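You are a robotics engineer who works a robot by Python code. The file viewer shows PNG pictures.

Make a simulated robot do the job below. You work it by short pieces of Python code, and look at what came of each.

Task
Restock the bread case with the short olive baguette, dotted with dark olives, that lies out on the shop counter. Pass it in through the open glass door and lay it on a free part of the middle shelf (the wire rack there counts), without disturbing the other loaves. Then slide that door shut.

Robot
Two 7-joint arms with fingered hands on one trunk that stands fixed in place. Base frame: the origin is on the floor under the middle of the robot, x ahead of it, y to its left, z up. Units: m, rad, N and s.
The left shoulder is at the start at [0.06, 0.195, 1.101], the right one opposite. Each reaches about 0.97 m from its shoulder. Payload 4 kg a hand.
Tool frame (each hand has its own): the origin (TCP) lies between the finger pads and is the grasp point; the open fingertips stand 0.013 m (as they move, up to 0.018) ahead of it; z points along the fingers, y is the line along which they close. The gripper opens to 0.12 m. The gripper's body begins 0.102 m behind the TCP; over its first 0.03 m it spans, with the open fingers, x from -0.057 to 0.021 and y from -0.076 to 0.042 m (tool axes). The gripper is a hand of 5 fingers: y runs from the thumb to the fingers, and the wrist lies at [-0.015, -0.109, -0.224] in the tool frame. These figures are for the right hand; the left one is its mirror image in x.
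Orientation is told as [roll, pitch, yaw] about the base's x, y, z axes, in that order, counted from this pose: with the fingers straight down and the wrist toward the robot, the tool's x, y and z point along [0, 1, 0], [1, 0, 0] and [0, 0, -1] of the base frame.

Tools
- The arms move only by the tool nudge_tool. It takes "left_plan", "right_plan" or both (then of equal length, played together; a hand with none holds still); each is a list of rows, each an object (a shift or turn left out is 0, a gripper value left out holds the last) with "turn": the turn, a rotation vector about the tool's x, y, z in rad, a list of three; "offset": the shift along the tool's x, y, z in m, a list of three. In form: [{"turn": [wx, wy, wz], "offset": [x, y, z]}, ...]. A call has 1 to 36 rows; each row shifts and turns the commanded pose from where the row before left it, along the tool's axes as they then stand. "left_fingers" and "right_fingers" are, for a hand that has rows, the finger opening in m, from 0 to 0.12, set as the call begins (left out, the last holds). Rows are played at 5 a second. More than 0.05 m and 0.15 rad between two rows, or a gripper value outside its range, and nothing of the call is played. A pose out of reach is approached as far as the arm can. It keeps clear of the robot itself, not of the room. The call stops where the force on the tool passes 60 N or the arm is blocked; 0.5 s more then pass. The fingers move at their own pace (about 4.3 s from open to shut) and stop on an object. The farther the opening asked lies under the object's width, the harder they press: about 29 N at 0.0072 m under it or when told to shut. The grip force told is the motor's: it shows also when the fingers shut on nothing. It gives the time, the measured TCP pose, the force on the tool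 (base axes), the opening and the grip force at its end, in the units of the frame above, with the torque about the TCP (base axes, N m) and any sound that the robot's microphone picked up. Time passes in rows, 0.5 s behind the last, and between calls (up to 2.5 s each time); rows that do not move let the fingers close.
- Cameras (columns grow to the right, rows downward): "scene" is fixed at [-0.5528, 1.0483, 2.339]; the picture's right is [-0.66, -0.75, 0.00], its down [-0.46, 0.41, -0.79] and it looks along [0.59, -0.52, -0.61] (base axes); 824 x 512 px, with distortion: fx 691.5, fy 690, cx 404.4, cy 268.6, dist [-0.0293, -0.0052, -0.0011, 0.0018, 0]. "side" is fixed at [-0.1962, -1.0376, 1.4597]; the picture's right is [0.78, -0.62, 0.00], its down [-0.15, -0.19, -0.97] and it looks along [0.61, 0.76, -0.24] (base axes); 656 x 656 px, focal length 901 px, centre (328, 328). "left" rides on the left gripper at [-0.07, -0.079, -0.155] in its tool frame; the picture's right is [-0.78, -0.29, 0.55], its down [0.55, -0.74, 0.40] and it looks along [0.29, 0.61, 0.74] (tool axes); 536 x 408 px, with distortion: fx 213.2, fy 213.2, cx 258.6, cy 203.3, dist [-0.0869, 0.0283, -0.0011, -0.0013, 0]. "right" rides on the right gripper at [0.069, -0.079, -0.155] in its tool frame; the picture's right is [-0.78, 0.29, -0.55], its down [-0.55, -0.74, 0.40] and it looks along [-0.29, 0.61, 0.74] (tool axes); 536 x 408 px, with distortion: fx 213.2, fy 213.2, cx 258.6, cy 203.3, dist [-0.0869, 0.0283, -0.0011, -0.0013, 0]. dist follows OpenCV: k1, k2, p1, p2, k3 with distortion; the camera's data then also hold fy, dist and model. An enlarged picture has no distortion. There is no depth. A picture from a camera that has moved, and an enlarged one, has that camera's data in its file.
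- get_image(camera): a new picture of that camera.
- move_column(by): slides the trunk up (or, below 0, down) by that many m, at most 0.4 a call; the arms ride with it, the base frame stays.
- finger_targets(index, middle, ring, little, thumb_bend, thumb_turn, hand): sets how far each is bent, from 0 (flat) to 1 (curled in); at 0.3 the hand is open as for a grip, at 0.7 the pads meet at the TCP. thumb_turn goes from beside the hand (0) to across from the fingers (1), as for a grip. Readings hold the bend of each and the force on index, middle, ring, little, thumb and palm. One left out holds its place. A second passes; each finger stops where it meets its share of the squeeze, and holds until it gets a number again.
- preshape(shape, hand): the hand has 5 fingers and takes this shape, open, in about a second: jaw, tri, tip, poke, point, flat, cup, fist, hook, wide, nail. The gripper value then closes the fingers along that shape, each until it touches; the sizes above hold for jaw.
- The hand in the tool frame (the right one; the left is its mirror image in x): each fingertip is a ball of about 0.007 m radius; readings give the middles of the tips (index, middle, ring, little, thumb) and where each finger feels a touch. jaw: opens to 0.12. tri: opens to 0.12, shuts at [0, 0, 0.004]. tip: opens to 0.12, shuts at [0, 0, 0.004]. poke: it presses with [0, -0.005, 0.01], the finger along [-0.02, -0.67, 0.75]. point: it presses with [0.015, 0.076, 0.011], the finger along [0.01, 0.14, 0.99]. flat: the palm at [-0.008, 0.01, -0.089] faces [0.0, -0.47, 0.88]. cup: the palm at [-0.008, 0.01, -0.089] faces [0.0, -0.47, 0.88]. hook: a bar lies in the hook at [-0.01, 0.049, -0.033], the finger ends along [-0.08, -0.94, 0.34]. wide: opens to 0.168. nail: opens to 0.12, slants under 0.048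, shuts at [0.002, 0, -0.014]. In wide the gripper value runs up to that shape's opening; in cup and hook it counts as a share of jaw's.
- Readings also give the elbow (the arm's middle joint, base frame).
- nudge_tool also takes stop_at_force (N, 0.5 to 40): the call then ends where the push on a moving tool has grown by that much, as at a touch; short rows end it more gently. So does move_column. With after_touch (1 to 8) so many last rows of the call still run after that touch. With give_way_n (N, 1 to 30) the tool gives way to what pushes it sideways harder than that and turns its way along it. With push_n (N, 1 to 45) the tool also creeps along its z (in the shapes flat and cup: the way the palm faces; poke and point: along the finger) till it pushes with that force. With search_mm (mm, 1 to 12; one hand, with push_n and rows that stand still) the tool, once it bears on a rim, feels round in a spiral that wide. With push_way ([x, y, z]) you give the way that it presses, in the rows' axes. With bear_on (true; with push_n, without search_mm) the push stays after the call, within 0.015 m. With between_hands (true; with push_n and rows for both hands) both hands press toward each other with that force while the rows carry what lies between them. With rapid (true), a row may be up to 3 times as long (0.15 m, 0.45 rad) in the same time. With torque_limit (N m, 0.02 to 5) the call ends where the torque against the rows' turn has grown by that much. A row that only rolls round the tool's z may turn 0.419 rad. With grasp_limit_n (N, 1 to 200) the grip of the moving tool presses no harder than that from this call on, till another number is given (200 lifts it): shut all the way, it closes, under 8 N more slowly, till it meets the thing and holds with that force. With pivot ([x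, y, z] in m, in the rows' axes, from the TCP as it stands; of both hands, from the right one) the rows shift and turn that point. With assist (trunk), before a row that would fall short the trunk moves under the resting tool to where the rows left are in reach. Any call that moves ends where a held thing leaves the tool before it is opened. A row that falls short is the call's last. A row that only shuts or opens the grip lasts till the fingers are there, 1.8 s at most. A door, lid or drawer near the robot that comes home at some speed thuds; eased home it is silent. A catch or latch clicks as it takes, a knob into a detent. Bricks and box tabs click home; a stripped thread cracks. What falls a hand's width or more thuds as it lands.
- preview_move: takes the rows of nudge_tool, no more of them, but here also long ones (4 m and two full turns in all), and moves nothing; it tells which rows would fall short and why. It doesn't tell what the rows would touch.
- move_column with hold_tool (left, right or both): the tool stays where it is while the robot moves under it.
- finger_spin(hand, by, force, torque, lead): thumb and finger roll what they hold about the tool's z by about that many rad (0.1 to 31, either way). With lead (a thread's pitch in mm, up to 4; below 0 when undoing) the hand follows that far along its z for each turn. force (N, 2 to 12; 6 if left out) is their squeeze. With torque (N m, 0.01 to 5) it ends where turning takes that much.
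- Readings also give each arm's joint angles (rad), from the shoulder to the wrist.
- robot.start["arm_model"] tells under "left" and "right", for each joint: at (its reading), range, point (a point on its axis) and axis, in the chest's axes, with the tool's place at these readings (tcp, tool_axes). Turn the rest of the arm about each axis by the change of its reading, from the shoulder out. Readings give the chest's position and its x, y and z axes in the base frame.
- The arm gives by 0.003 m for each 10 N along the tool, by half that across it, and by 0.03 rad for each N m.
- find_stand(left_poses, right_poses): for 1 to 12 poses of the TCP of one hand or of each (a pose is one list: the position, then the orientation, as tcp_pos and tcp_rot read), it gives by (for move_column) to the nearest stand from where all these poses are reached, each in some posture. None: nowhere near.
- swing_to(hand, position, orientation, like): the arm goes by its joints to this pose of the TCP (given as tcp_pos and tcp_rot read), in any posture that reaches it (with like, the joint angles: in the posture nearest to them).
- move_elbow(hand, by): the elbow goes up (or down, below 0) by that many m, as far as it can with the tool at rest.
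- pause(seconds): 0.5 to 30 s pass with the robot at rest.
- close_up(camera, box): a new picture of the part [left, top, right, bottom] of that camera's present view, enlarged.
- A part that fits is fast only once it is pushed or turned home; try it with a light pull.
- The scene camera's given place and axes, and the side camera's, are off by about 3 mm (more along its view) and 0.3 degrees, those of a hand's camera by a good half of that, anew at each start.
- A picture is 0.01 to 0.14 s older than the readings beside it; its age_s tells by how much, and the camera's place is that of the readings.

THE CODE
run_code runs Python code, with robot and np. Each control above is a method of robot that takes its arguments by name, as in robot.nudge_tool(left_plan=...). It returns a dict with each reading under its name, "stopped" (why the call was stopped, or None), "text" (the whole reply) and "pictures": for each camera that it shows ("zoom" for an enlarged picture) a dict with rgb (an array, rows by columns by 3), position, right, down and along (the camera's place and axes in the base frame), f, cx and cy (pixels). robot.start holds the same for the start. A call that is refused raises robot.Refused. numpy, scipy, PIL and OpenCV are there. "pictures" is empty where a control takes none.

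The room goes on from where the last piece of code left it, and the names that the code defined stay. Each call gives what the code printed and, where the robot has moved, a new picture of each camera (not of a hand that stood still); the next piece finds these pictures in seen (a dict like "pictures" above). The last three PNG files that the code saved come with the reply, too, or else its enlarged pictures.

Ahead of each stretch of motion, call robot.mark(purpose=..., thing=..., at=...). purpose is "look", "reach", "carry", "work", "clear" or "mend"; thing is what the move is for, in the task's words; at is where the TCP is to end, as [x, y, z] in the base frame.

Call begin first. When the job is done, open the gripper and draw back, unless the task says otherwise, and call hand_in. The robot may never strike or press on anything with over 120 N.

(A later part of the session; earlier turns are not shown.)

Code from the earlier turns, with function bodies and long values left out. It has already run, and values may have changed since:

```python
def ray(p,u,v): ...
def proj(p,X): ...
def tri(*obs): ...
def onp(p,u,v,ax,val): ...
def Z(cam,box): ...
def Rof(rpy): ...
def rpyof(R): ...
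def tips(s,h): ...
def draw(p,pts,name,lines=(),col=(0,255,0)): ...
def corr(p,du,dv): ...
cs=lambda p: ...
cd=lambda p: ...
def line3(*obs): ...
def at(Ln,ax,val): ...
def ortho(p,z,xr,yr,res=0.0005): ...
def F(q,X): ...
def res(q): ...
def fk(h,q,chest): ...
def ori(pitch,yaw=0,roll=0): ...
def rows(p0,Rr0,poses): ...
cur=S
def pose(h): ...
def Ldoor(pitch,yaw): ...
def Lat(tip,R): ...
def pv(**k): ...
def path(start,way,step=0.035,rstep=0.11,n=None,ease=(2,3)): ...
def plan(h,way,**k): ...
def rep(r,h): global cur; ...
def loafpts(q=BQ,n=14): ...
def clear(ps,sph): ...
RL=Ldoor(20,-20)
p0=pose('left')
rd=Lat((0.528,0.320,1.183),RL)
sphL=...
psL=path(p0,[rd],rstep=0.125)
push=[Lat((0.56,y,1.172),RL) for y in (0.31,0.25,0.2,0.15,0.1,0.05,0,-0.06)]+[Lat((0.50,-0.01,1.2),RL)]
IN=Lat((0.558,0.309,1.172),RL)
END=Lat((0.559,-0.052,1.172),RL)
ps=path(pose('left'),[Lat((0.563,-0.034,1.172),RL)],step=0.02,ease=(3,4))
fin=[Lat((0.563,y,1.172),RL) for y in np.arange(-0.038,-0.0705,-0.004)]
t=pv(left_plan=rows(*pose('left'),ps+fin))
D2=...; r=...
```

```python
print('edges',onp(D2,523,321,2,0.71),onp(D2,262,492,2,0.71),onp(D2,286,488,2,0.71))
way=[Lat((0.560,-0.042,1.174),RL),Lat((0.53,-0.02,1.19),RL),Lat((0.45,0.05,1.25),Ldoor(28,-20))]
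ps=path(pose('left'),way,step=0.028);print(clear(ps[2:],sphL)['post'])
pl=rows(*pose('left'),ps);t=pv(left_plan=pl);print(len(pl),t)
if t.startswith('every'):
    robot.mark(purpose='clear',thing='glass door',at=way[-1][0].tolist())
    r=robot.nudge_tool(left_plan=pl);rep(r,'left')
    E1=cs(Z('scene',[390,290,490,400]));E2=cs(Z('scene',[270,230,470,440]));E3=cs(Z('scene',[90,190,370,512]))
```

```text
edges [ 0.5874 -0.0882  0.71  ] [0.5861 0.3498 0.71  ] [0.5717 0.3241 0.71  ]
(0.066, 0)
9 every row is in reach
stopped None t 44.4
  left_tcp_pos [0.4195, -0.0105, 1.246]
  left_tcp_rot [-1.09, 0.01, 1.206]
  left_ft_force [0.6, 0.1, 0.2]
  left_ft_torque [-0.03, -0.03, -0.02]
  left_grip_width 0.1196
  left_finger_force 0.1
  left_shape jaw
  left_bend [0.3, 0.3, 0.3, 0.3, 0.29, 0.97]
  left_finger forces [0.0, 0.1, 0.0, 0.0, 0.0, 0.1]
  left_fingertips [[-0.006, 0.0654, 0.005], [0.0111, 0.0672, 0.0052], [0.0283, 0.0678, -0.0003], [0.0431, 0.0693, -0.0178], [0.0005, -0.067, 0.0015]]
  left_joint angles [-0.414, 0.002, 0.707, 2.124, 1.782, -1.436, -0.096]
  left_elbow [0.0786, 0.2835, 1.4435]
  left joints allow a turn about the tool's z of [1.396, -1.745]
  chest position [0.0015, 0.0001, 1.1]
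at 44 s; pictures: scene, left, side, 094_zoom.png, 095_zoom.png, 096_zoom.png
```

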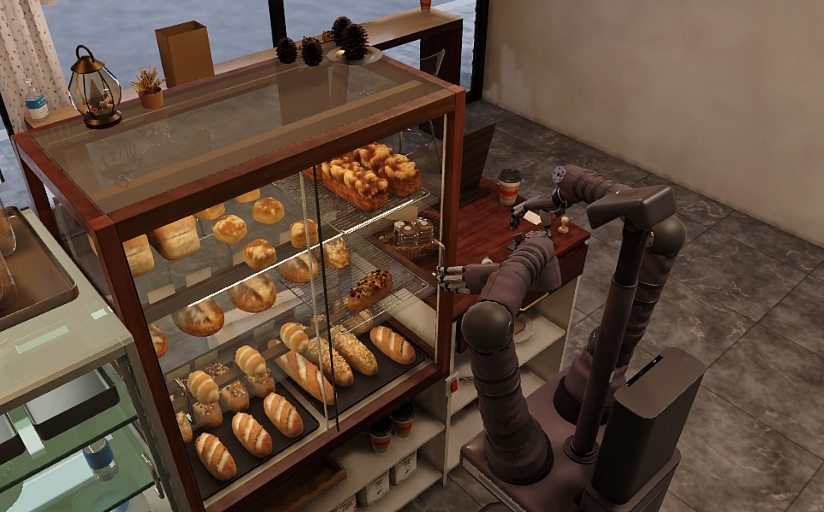

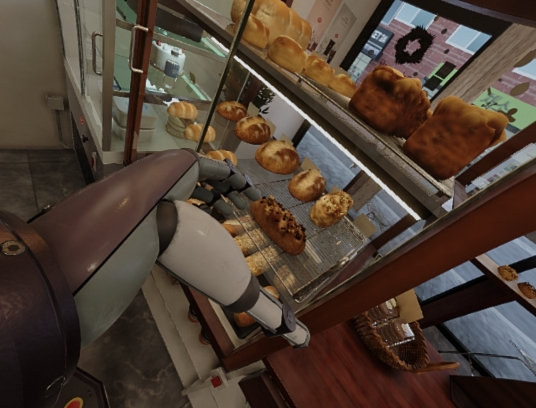

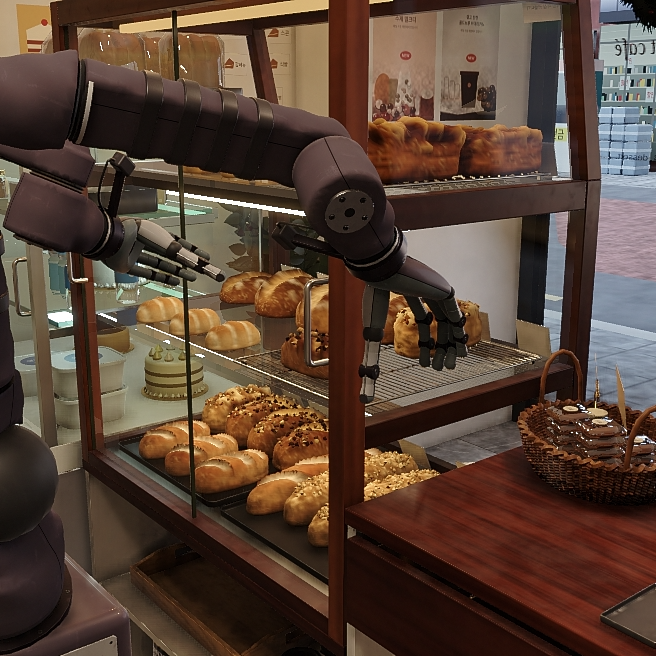

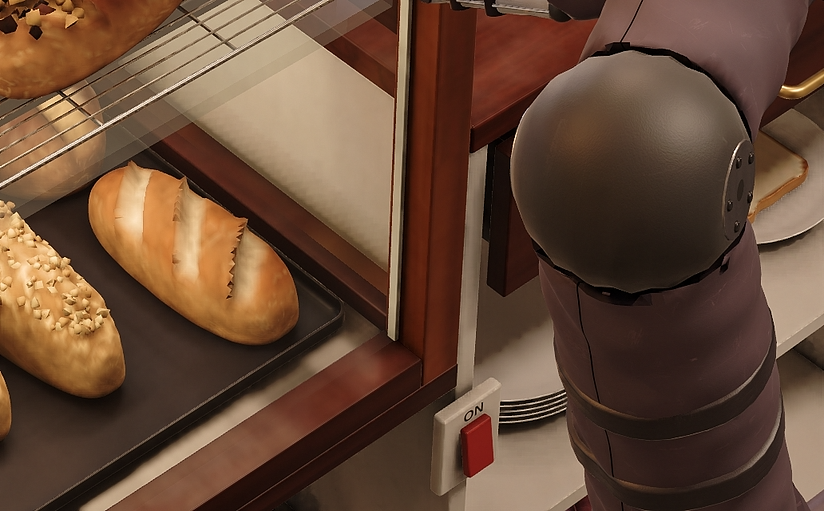

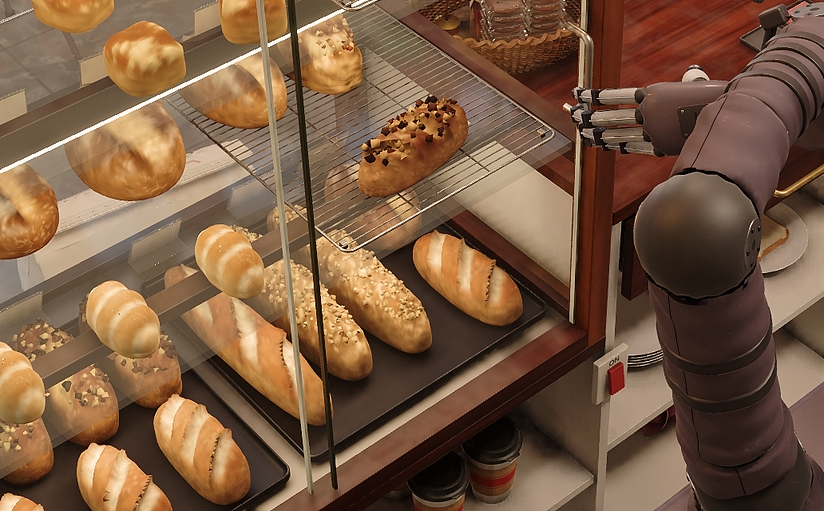

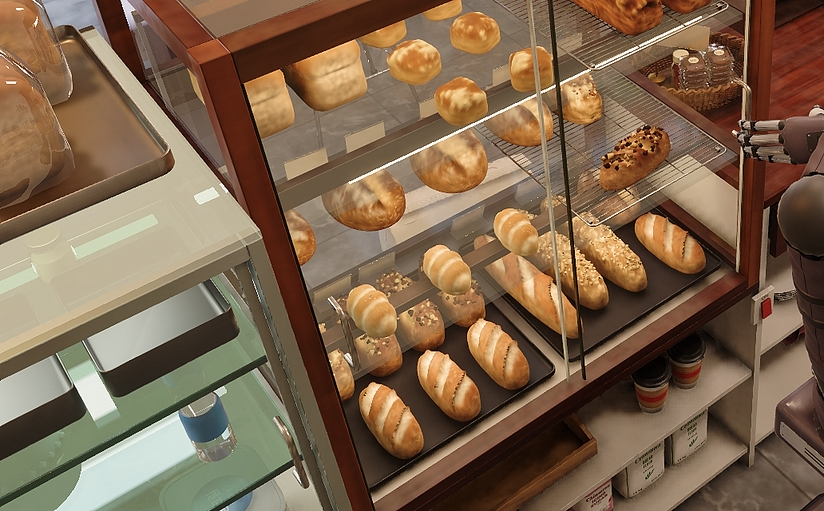

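Request:
hand_in()

```text
Handed in.
```

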